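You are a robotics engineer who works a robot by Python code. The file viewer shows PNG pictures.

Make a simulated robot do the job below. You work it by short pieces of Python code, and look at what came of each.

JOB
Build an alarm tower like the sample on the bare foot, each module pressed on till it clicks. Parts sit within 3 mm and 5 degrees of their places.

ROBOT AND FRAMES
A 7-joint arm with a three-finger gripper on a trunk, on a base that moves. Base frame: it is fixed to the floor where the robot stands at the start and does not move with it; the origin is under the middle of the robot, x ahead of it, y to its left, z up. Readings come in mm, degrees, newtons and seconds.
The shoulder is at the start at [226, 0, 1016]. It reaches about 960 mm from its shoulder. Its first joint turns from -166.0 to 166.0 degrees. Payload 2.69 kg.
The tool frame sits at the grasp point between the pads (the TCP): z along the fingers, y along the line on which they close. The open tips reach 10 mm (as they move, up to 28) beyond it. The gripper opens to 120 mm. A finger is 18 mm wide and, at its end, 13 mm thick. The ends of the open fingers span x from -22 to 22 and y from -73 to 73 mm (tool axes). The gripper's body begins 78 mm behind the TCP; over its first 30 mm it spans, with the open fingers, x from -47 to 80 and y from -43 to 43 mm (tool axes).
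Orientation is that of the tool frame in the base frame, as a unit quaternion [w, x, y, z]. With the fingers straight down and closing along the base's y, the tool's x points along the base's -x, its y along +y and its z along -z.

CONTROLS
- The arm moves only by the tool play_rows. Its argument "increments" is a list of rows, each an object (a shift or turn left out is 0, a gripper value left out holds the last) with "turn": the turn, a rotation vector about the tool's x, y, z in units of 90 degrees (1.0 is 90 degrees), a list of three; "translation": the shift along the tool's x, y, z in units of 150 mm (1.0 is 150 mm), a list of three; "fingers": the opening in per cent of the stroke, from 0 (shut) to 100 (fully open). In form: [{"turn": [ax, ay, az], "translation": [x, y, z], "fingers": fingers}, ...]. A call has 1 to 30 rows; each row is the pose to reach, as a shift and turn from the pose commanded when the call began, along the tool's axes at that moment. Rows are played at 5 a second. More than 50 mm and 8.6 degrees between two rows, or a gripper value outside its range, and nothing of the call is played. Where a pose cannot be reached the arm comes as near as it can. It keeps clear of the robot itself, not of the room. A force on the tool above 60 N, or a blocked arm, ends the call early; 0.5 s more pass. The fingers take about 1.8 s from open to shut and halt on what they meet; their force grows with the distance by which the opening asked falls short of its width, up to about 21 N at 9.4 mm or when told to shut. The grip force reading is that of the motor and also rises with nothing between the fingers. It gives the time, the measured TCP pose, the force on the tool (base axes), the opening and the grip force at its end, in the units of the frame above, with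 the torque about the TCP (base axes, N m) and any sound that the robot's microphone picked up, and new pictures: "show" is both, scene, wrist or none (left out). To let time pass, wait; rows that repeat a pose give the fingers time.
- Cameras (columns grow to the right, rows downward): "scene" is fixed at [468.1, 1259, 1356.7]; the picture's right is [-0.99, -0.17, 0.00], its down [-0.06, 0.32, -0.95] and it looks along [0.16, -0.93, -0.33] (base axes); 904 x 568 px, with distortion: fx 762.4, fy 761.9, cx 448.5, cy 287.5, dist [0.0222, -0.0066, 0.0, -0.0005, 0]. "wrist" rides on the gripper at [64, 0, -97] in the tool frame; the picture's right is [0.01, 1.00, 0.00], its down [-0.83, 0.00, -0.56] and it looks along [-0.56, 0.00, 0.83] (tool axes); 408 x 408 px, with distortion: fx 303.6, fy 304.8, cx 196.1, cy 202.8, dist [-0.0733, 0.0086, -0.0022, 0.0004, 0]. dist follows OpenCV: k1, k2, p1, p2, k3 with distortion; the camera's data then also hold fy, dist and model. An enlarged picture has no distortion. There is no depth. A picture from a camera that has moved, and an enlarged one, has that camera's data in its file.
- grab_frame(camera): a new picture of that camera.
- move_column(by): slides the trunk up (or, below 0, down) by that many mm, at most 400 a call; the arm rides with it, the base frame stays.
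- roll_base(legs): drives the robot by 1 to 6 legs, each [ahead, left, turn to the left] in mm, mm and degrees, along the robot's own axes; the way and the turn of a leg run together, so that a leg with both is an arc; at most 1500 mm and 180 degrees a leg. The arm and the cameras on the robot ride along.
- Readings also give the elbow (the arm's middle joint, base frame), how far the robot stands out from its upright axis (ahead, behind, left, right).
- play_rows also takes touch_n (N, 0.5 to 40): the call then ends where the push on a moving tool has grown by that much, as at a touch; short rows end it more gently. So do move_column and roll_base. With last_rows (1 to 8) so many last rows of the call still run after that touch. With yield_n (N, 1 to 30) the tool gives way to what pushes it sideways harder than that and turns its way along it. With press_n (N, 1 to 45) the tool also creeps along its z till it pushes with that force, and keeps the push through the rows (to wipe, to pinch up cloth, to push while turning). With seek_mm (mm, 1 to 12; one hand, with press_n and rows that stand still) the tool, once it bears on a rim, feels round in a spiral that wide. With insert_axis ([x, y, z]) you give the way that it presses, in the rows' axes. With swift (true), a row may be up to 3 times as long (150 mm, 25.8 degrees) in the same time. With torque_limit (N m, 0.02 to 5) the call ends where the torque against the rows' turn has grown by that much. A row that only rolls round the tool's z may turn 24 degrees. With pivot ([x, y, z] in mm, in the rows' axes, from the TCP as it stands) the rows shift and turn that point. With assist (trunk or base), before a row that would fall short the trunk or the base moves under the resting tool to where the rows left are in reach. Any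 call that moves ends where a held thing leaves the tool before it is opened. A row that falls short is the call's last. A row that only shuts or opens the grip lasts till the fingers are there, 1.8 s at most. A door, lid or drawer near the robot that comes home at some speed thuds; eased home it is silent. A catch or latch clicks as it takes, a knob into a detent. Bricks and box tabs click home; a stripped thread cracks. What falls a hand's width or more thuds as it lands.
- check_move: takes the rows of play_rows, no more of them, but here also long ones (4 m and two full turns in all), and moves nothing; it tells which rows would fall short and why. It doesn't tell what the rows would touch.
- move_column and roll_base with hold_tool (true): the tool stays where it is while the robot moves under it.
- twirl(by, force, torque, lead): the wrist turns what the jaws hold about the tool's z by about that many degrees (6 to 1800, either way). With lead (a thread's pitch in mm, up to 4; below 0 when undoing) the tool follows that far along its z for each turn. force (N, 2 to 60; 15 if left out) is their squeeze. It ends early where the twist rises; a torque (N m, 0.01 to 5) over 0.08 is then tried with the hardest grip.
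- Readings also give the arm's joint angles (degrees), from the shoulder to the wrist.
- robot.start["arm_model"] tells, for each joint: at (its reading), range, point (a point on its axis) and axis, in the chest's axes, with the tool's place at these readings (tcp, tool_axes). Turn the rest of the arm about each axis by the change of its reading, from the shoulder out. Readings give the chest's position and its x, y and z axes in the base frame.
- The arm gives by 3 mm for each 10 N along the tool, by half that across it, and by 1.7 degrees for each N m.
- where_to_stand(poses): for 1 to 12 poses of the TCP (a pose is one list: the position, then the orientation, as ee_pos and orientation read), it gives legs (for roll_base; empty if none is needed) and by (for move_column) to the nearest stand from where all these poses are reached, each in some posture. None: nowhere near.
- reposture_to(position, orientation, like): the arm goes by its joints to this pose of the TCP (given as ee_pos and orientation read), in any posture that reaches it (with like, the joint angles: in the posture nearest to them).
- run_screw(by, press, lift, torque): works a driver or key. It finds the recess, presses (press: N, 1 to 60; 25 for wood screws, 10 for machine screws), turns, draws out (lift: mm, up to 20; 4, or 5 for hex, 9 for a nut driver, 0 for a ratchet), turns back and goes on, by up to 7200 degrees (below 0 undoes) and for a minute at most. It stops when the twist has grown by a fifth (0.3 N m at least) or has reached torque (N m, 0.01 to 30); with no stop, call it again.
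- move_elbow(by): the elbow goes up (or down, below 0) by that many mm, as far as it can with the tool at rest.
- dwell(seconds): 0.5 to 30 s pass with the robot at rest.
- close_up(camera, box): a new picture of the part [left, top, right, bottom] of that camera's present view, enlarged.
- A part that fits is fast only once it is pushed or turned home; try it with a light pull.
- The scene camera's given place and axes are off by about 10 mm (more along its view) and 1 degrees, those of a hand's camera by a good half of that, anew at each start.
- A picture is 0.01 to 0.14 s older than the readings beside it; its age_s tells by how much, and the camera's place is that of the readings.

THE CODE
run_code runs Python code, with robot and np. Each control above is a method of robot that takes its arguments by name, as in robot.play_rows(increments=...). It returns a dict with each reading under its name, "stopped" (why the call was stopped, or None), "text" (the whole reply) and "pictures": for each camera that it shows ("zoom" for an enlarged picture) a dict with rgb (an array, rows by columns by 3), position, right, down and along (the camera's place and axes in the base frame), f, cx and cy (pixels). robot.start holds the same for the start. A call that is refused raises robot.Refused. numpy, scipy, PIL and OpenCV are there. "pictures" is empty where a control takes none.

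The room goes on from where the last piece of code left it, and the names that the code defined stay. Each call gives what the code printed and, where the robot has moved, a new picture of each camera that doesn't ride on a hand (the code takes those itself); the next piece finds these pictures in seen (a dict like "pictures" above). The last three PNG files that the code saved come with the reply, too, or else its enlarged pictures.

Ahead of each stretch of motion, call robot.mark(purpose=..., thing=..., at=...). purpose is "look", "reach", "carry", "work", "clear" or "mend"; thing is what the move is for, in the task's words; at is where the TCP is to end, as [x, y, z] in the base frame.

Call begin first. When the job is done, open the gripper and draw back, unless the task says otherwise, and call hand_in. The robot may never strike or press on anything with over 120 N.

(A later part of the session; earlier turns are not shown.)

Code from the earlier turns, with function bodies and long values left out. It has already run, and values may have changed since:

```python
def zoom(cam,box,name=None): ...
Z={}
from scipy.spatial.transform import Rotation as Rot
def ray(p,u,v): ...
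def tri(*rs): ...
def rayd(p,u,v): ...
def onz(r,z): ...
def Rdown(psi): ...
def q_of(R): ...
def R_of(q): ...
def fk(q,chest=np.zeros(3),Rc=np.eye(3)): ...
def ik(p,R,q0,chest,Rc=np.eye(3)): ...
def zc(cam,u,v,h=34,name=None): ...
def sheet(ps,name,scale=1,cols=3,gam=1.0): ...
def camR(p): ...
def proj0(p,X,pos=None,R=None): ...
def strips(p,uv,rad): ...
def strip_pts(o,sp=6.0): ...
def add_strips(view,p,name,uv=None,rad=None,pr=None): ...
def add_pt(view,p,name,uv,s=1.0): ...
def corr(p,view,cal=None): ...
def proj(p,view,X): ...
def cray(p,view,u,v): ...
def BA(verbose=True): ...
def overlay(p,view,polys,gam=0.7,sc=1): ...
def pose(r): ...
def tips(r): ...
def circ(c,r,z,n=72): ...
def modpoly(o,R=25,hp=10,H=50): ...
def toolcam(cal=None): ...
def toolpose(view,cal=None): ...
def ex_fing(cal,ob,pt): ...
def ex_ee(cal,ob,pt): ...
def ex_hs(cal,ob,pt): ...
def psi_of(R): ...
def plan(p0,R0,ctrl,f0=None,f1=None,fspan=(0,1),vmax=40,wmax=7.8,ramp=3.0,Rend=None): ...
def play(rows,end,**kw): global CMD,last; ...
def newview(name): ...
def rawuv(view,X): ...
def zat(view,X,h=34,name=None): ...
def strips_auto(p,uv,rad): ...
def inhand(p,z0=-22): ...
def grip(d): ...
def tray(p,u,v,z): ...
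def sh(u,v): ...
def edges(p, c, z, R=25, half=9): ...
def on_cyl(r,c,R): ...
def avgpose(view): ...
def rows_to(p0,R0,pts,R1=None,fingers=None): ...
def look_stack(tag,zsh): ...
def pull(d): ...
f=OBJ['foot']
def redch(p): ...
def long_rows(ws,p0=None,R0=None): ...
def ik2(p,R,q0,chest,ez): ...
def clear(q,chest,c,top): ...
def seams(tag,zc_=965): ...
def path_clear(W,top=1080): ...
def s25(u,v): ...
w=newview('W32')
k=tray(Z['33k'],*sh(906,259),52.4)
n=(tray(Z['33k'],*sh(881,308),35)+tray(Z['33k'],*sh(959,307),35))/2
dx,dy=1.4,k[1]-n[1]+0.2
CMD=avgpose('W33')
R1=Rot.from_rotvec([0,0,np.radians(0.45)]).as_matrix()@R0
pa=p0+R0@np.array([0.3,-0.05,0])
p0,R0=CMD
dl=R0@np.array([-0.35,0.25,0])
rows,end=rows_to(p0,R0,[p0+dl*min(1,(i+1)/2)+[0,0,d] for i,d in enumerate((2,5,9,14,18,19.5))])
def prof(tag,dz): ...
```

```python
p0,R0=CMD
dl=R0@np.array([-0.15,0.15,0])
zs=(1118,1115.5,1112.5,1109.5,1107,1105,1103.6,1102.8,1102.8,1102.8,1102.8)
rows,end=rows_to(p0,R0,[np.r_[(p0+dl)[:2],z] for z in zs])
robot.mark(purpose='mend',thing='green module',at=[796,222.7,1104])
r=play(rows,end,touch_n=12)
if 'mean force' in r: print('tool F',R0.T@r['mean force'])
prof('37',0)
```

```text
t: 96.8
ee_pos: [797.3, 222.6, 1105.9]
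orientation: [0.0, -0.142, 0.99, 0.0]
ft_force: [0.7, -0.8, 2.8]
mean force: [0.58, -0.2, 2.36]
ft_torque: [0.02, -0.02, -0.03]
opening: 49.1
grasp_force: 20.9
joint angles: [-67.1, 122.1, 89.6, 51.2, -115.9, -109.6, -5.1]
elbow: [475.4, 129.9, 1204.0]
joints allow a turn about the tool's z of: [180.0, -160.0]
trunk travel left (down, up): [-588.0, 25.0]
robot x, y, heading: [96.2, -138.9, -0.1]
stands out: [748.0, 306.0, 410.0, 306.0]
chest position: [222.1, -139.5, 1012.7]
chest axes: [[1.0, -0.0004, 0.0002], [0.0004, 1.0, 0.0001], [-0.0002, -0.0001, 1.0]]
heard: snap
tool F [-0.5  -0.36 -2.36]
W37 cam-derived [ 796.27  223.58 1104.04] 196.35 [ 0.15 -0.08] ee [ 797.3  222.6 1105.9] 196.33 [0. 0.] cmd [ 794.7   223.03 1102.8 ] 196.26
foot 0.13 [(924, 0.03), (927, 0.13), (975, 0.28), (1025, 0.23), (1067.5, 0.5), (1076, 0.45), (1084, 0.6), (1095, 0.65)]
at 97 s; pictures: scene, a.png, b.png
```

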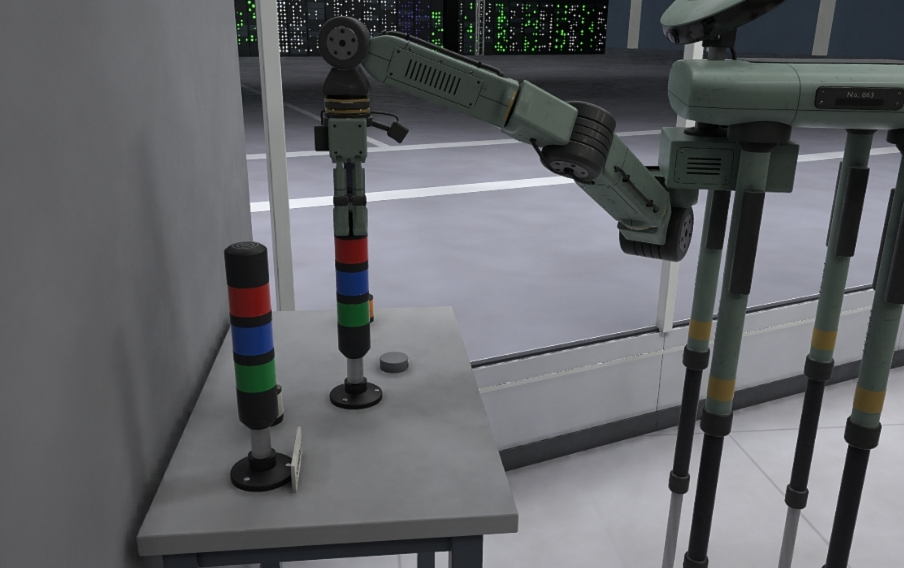

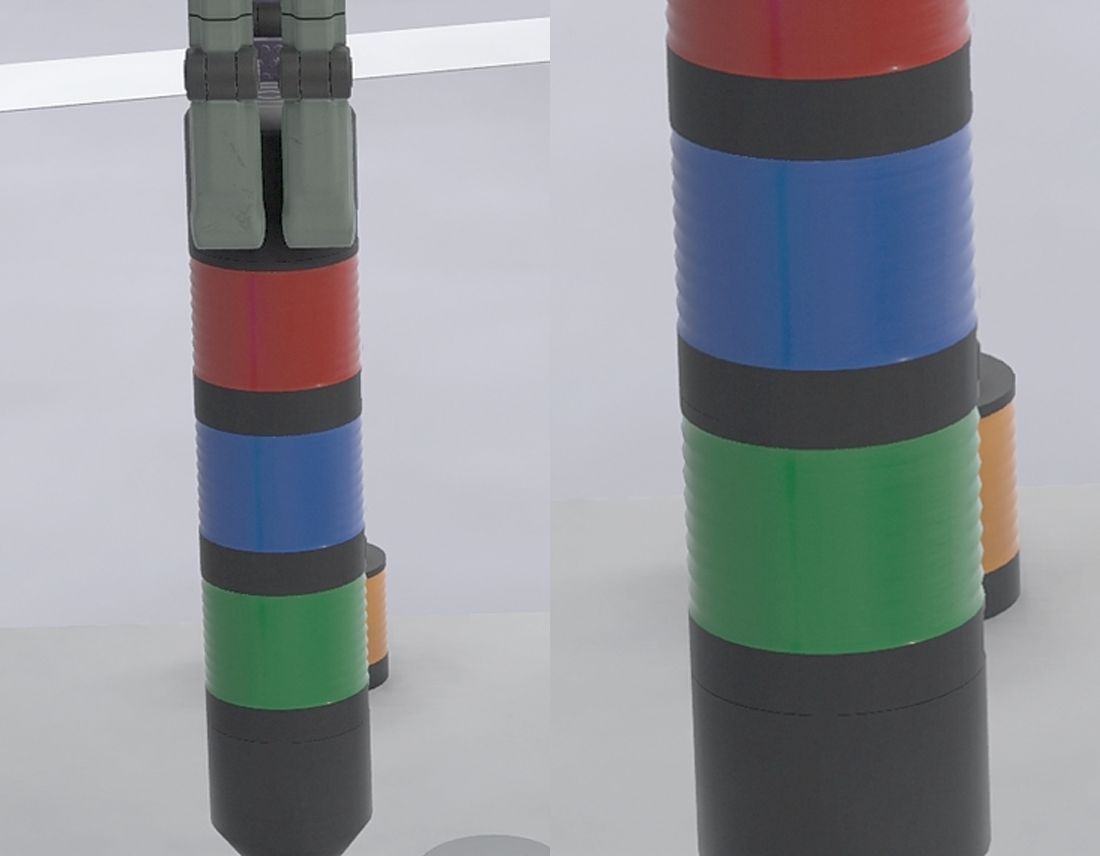

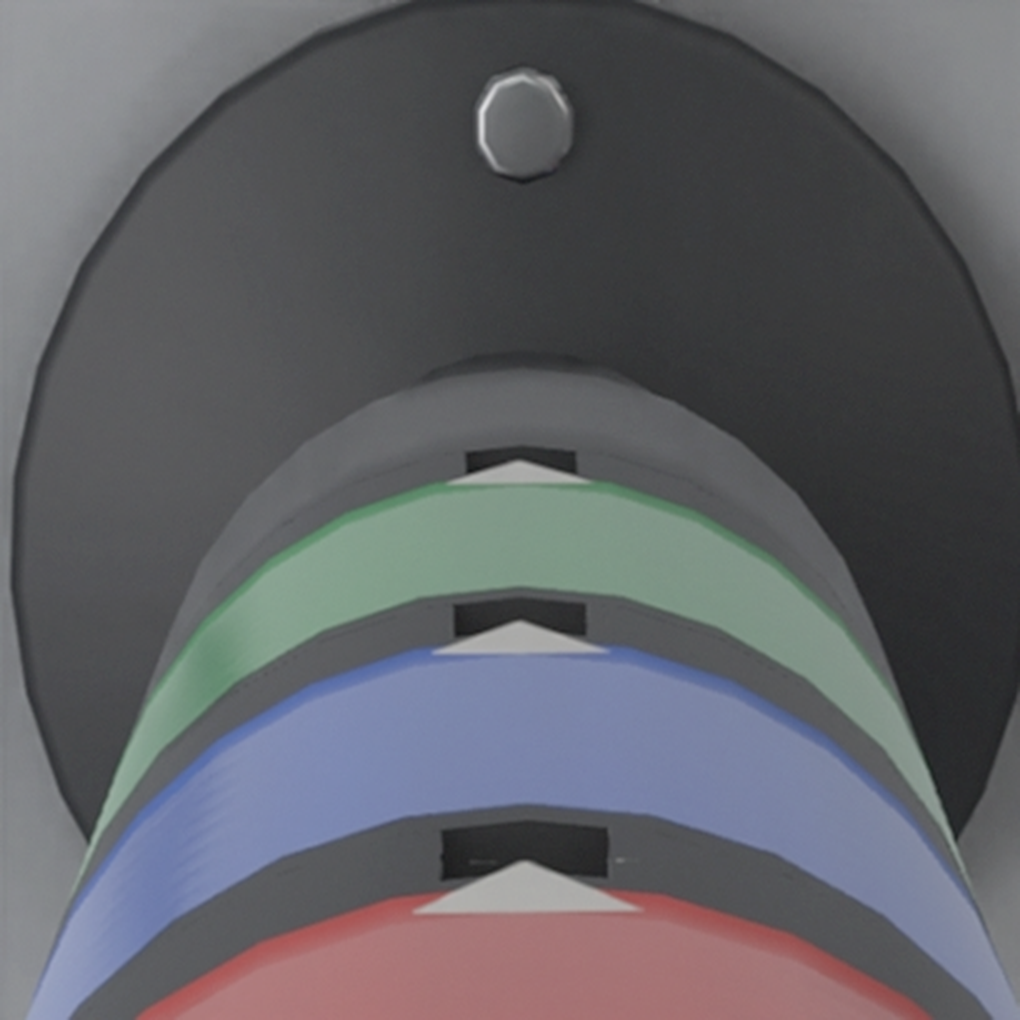

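```python
robot.mark(purpose='clear',thing='alarm tower',at=[665,185,1130])
r=play([dict(fingers=100)],CMD)
assert 'pop' not in r['text']
p0,R0=CMD
rows,W,end=plan(p0,R0,[[p0[0]-2,p0[1]-.5,1130,196.3],[750,210,1130,196.3],[665,185,1130,196.3]],vmax=30)
ck=robot.check_move(increments=rows)['text'];print(ck,W.round(0))
if 'every row' not in ck:
    rows,W,end=plan(p0,R0,[[p0[0]-2,p0[1]-.5,1115,196.3],[750,210,1115,196.3],[665,185,1112,196.3]],vmax=30)
    ck=robot.check_move(increments=rows)['text'];print(ck); assert 'every row' in ck
    robot.mark(purpose='clear',thing='alarm tower',at=[665,185,1112])
r=play(rows,end)
w=newview('W38')
Z['38w']=zat('W38',[f[0],f[1],1010],140)
Z['38s']=zoom('scene',[200,195,480,500])
sheet([w,Z['38w']],'a.png',1.6,2,.7)
sheet([Z['38s']],'b.png',1.5,gam=.7)
Z['38f']=zat('S',[f[0],f[1],960],47);Z['38u']=zat('S',[f[0],f[1],1070],47)
sheet([Z['38f']['rgb'][:,270:640],Z['38u']['rgb'][:,270:640]],'c.png',1.5,gam=.55)
print([(z,edges(Z['38'+('f' if z<1000 else 'u')],f,z)[0].mean().round(2).item()) for z in (910,924,927,975,1025,1067.5,1076,1084,1095)])
```

```text
t: 99.0
ee_pos: [797.3, 222.8, 1106.1]
orientation: [0.0, -0.142, 0.99, 0.0]
ft_force: [-0.4, -0.6, -0.1]
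mean force: [0.17, 0.08, -0.52]
ft_torque: [-0.01, 0.0, 0.01]
opening: 119.9
grasp_force: 0.0
joint angles: [-67.0, 122.1, 89.5, 51.1, -115.8, -109.8, -5.1]
elbow: [474.9, 124.9, 1204.5]
joints allow a turn about the tool's z of: [180.0, -160.0]
trunk travel left (down, up): [-589.0, 24.0]
robot x, y, heading: [96.2, -138.9, -0.1]
stands out: [748.0, 306.0, 447.0, 306.0]
chest position: [222.3, -139.4, 1012.6]
chest axes: [[1.0, -0.0004, 0.0], [0.0004, 1.0, 0.0], [0.0, 0.0, 1.0]]
would fall short: row 3, 4, 5, 6, 7, 8 (row 3: the arm would meet the robot's body; short by 25.0 mm and 0.0 degrees; another posture of the arm reaches the last pose; with assist the robot looks for a place from which the rows are in reach) [[ 794.  223. 1108.  196.]
 [ 785.  220. 1119.  196.]
 [ 763.  214. 1126.  196.]
 [ 735.  206. 1129.  196.]
 [ 707.  197. 1130.  196.]
 [ 684.  191. 1130.  196.]
 [ 670.  186. 1130.  196.]
 [ 665.  185. 1130.  196.]]
would fall short: row 4, 5, 6, 7, 8 (row 4: the arm would meet the robot's body; short by 26.0 mm and 0.0 degrees; another posture of the arm reaches the last pose; with assist the robot looks for a place from which the rows are in reach)
Traceback (most recent call last):
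  File "code59", line 10, in <module>
    ck=robot.check_move(increments=rows)['text'];print(ck); assert 'every row' in ck
                                                                   ^^^^^^^^^^^^^^^^^
AssertionError
at 99 s; pictures: scene
```

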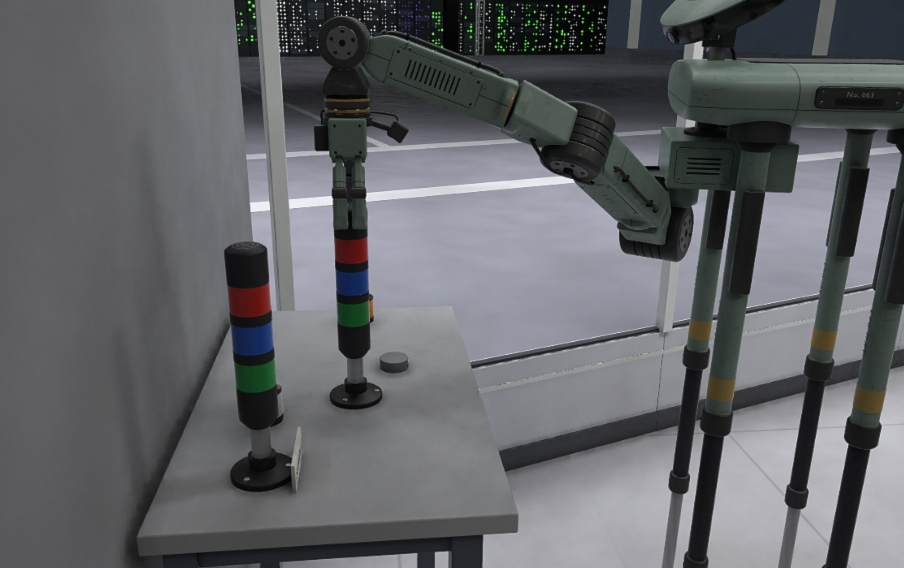

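```python
rows,W,end=plan(p0,R0,[[760,213,1103,196.3],[715,200,1085,196.3],[655,182,1068,196.3]],vmax=28)
ck=robot.check_move(increments=rows)['text'];print(ck,W.round(0)); assert 'every row' in ck
robot.mark(purpose='clear',thing='alarm tower',at=[655,182,1068])
r=play(rows,end)
w=newview('W38')
Z['38w']=zat('W38',[f[0],f[1],1020],150)
Z['38s']=zoom('scene',[200,195,480,500])
sheet([w,Z['38w']],'a.png',1.6,2,.7)
sheet([Z['38s']],'b.png',1.5,gam=.7)
Z['38f']=zat('S',[f[0],f[1],960],47);Z['38u']=zat('S',[f[0],f[1],1070],47)
sheet([Z['38f']['rgb'][:,270:640],Z['38u']['rgb'][:,270:640]],'c.png',1.5,gam=.55)
print([(z,edges(Z['38'+('f' if z<1000 else 'u')],f,z)[0].mean().round(2).item()) for z in (910,924,927,975,1025,1067.5,1076,1084,1095)])
```

```text
every row is in reach [[ 791.  222. 1103.  196.]
 [ 779.  218. 1102.  196.]
 [ 759.  213. 1098.  196.]
 [ 736.  206. 1092.  196.]
 [ 713.  199. 1085.  196.]
 [ 690.  192. 1078.  196.]
 [ 670.  187. 1072.  196.]
 [ 659.  183. 1069.  196.]
 [ 655.  182. 1068.  196.]]
t: 101.6
ee_pos: [656.3, 181.6, 1067.2]
orientation: [0.002, -0.141, 0.99, 0.0]
ft_force: [-0.2, 1.1, -0.4]
ft_torque: [-0.01, -0.01, 0.01]
opening: 119.9
grasp_force: 0.1
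joint angles: [-95.2, 111.1, 65.1, 93.3, -114.2, -111.6, -23.9]
elbow: [326.2, 192.5, 1154.3]
joints allow a turn about the tool's z of: [190.0, 0.0]
trunk travel left (down, up): [-589.0, 24.0]
robot x, y, heading: [96.2, -138.9, -0.1]
stands out: [608.0, 306.0, 407.0, 306.0]
chest position: [222.3, -139.4, 1012.7]
chest axes: [[1.0, -0.0004, 0.0], [0.0004, 1.0, 0.0], [0.0, 0.0, 1.0]]
W38 cam-derived [ 655.94  181.37 1068.  ] 196.34 [ 0.13 -0.14] ee [ 656.3  181.6 1067.2] 196.21 [0.23 0.03] cmd [ 655.  182. 1068.] 196.3
[(910, 0.13), (924, 0.03), (927, 0.13), (975, 0.28), (1025, 0.18), (1067.5, 0.45), (1076, 0.38), (1084, 0.55), (1095, 0.58)]
at 102 s; pictures: scene, a.png, b.png, c.png
```

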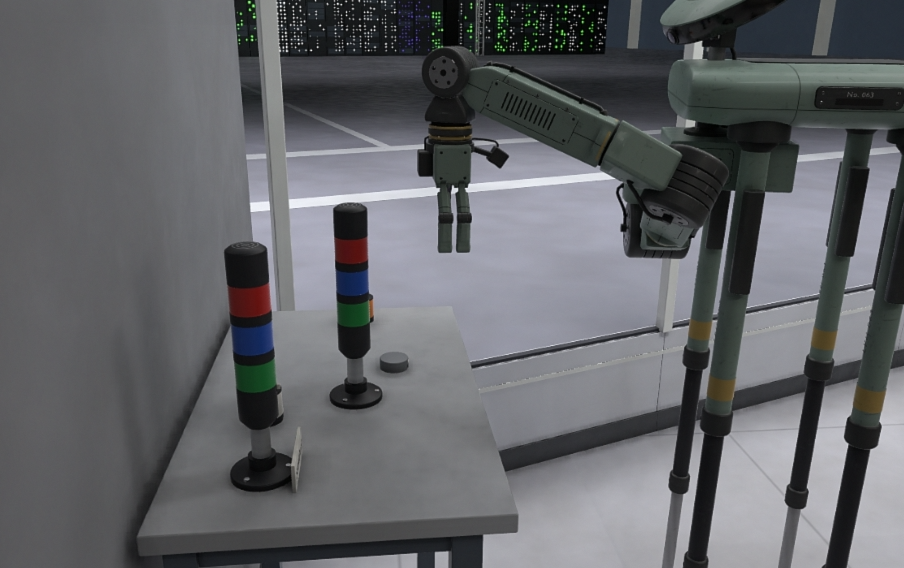

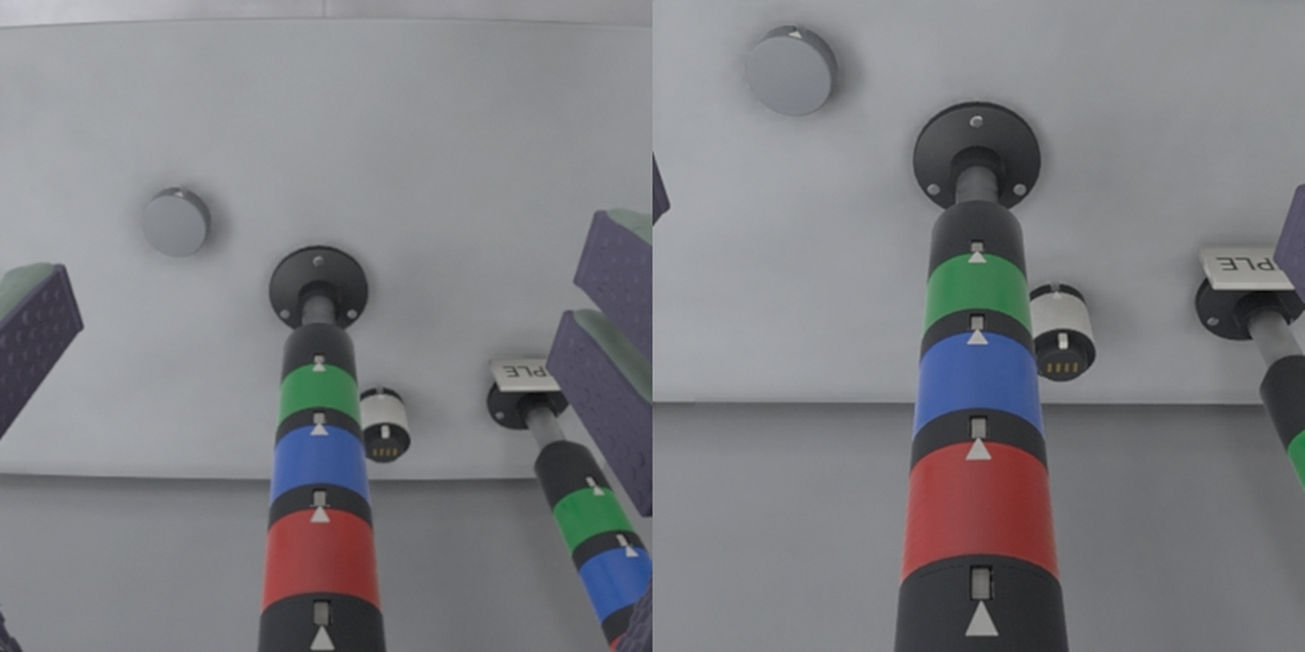

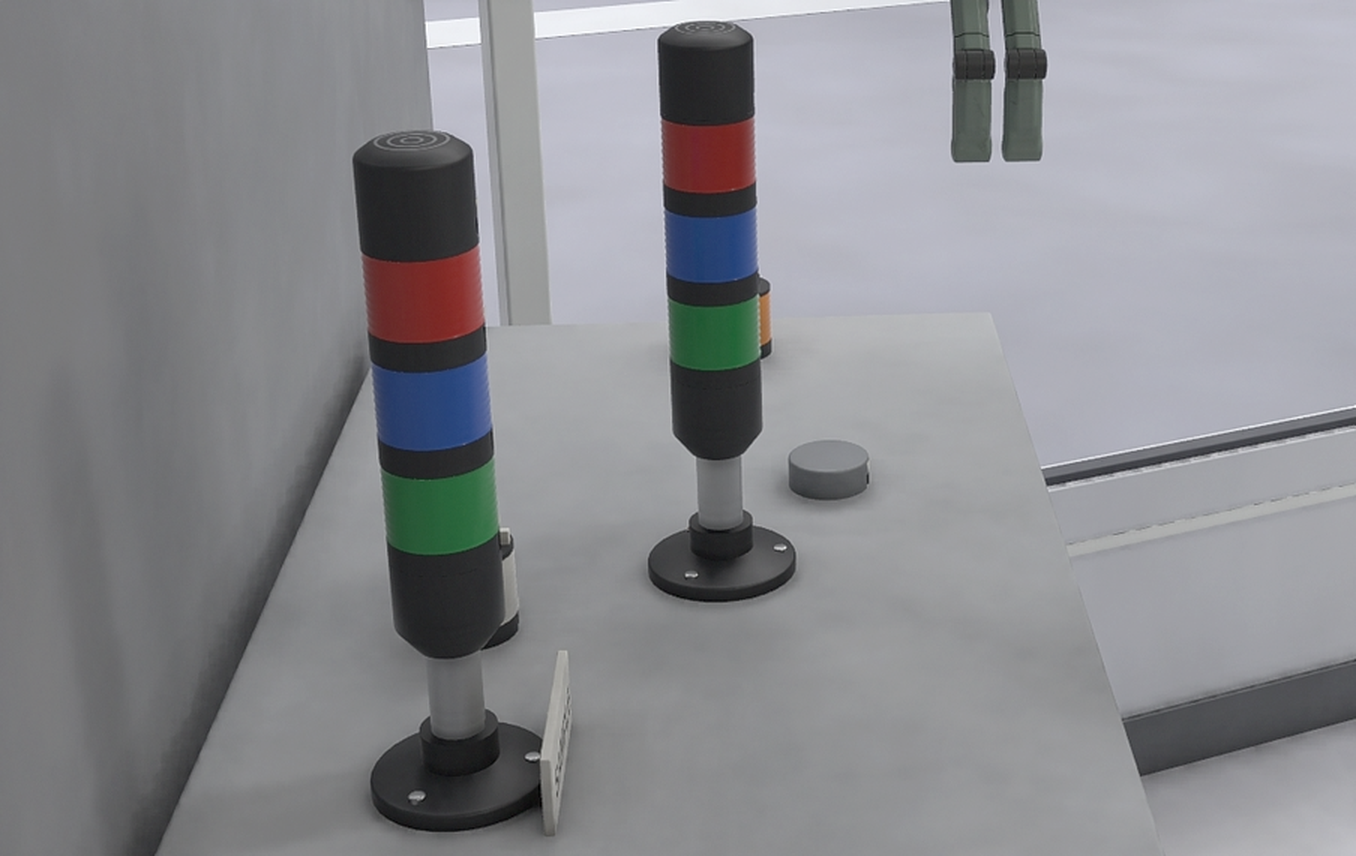

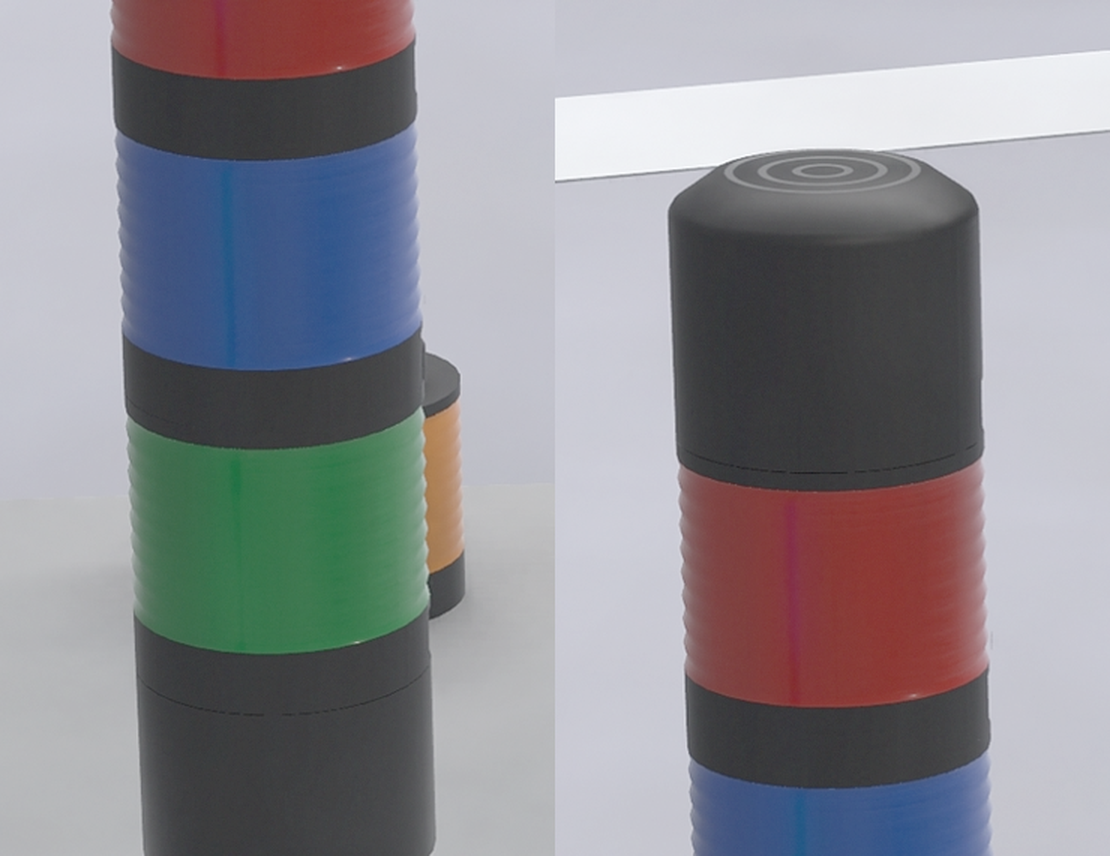

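Request:
hand_in()

```text
Handed in.
```

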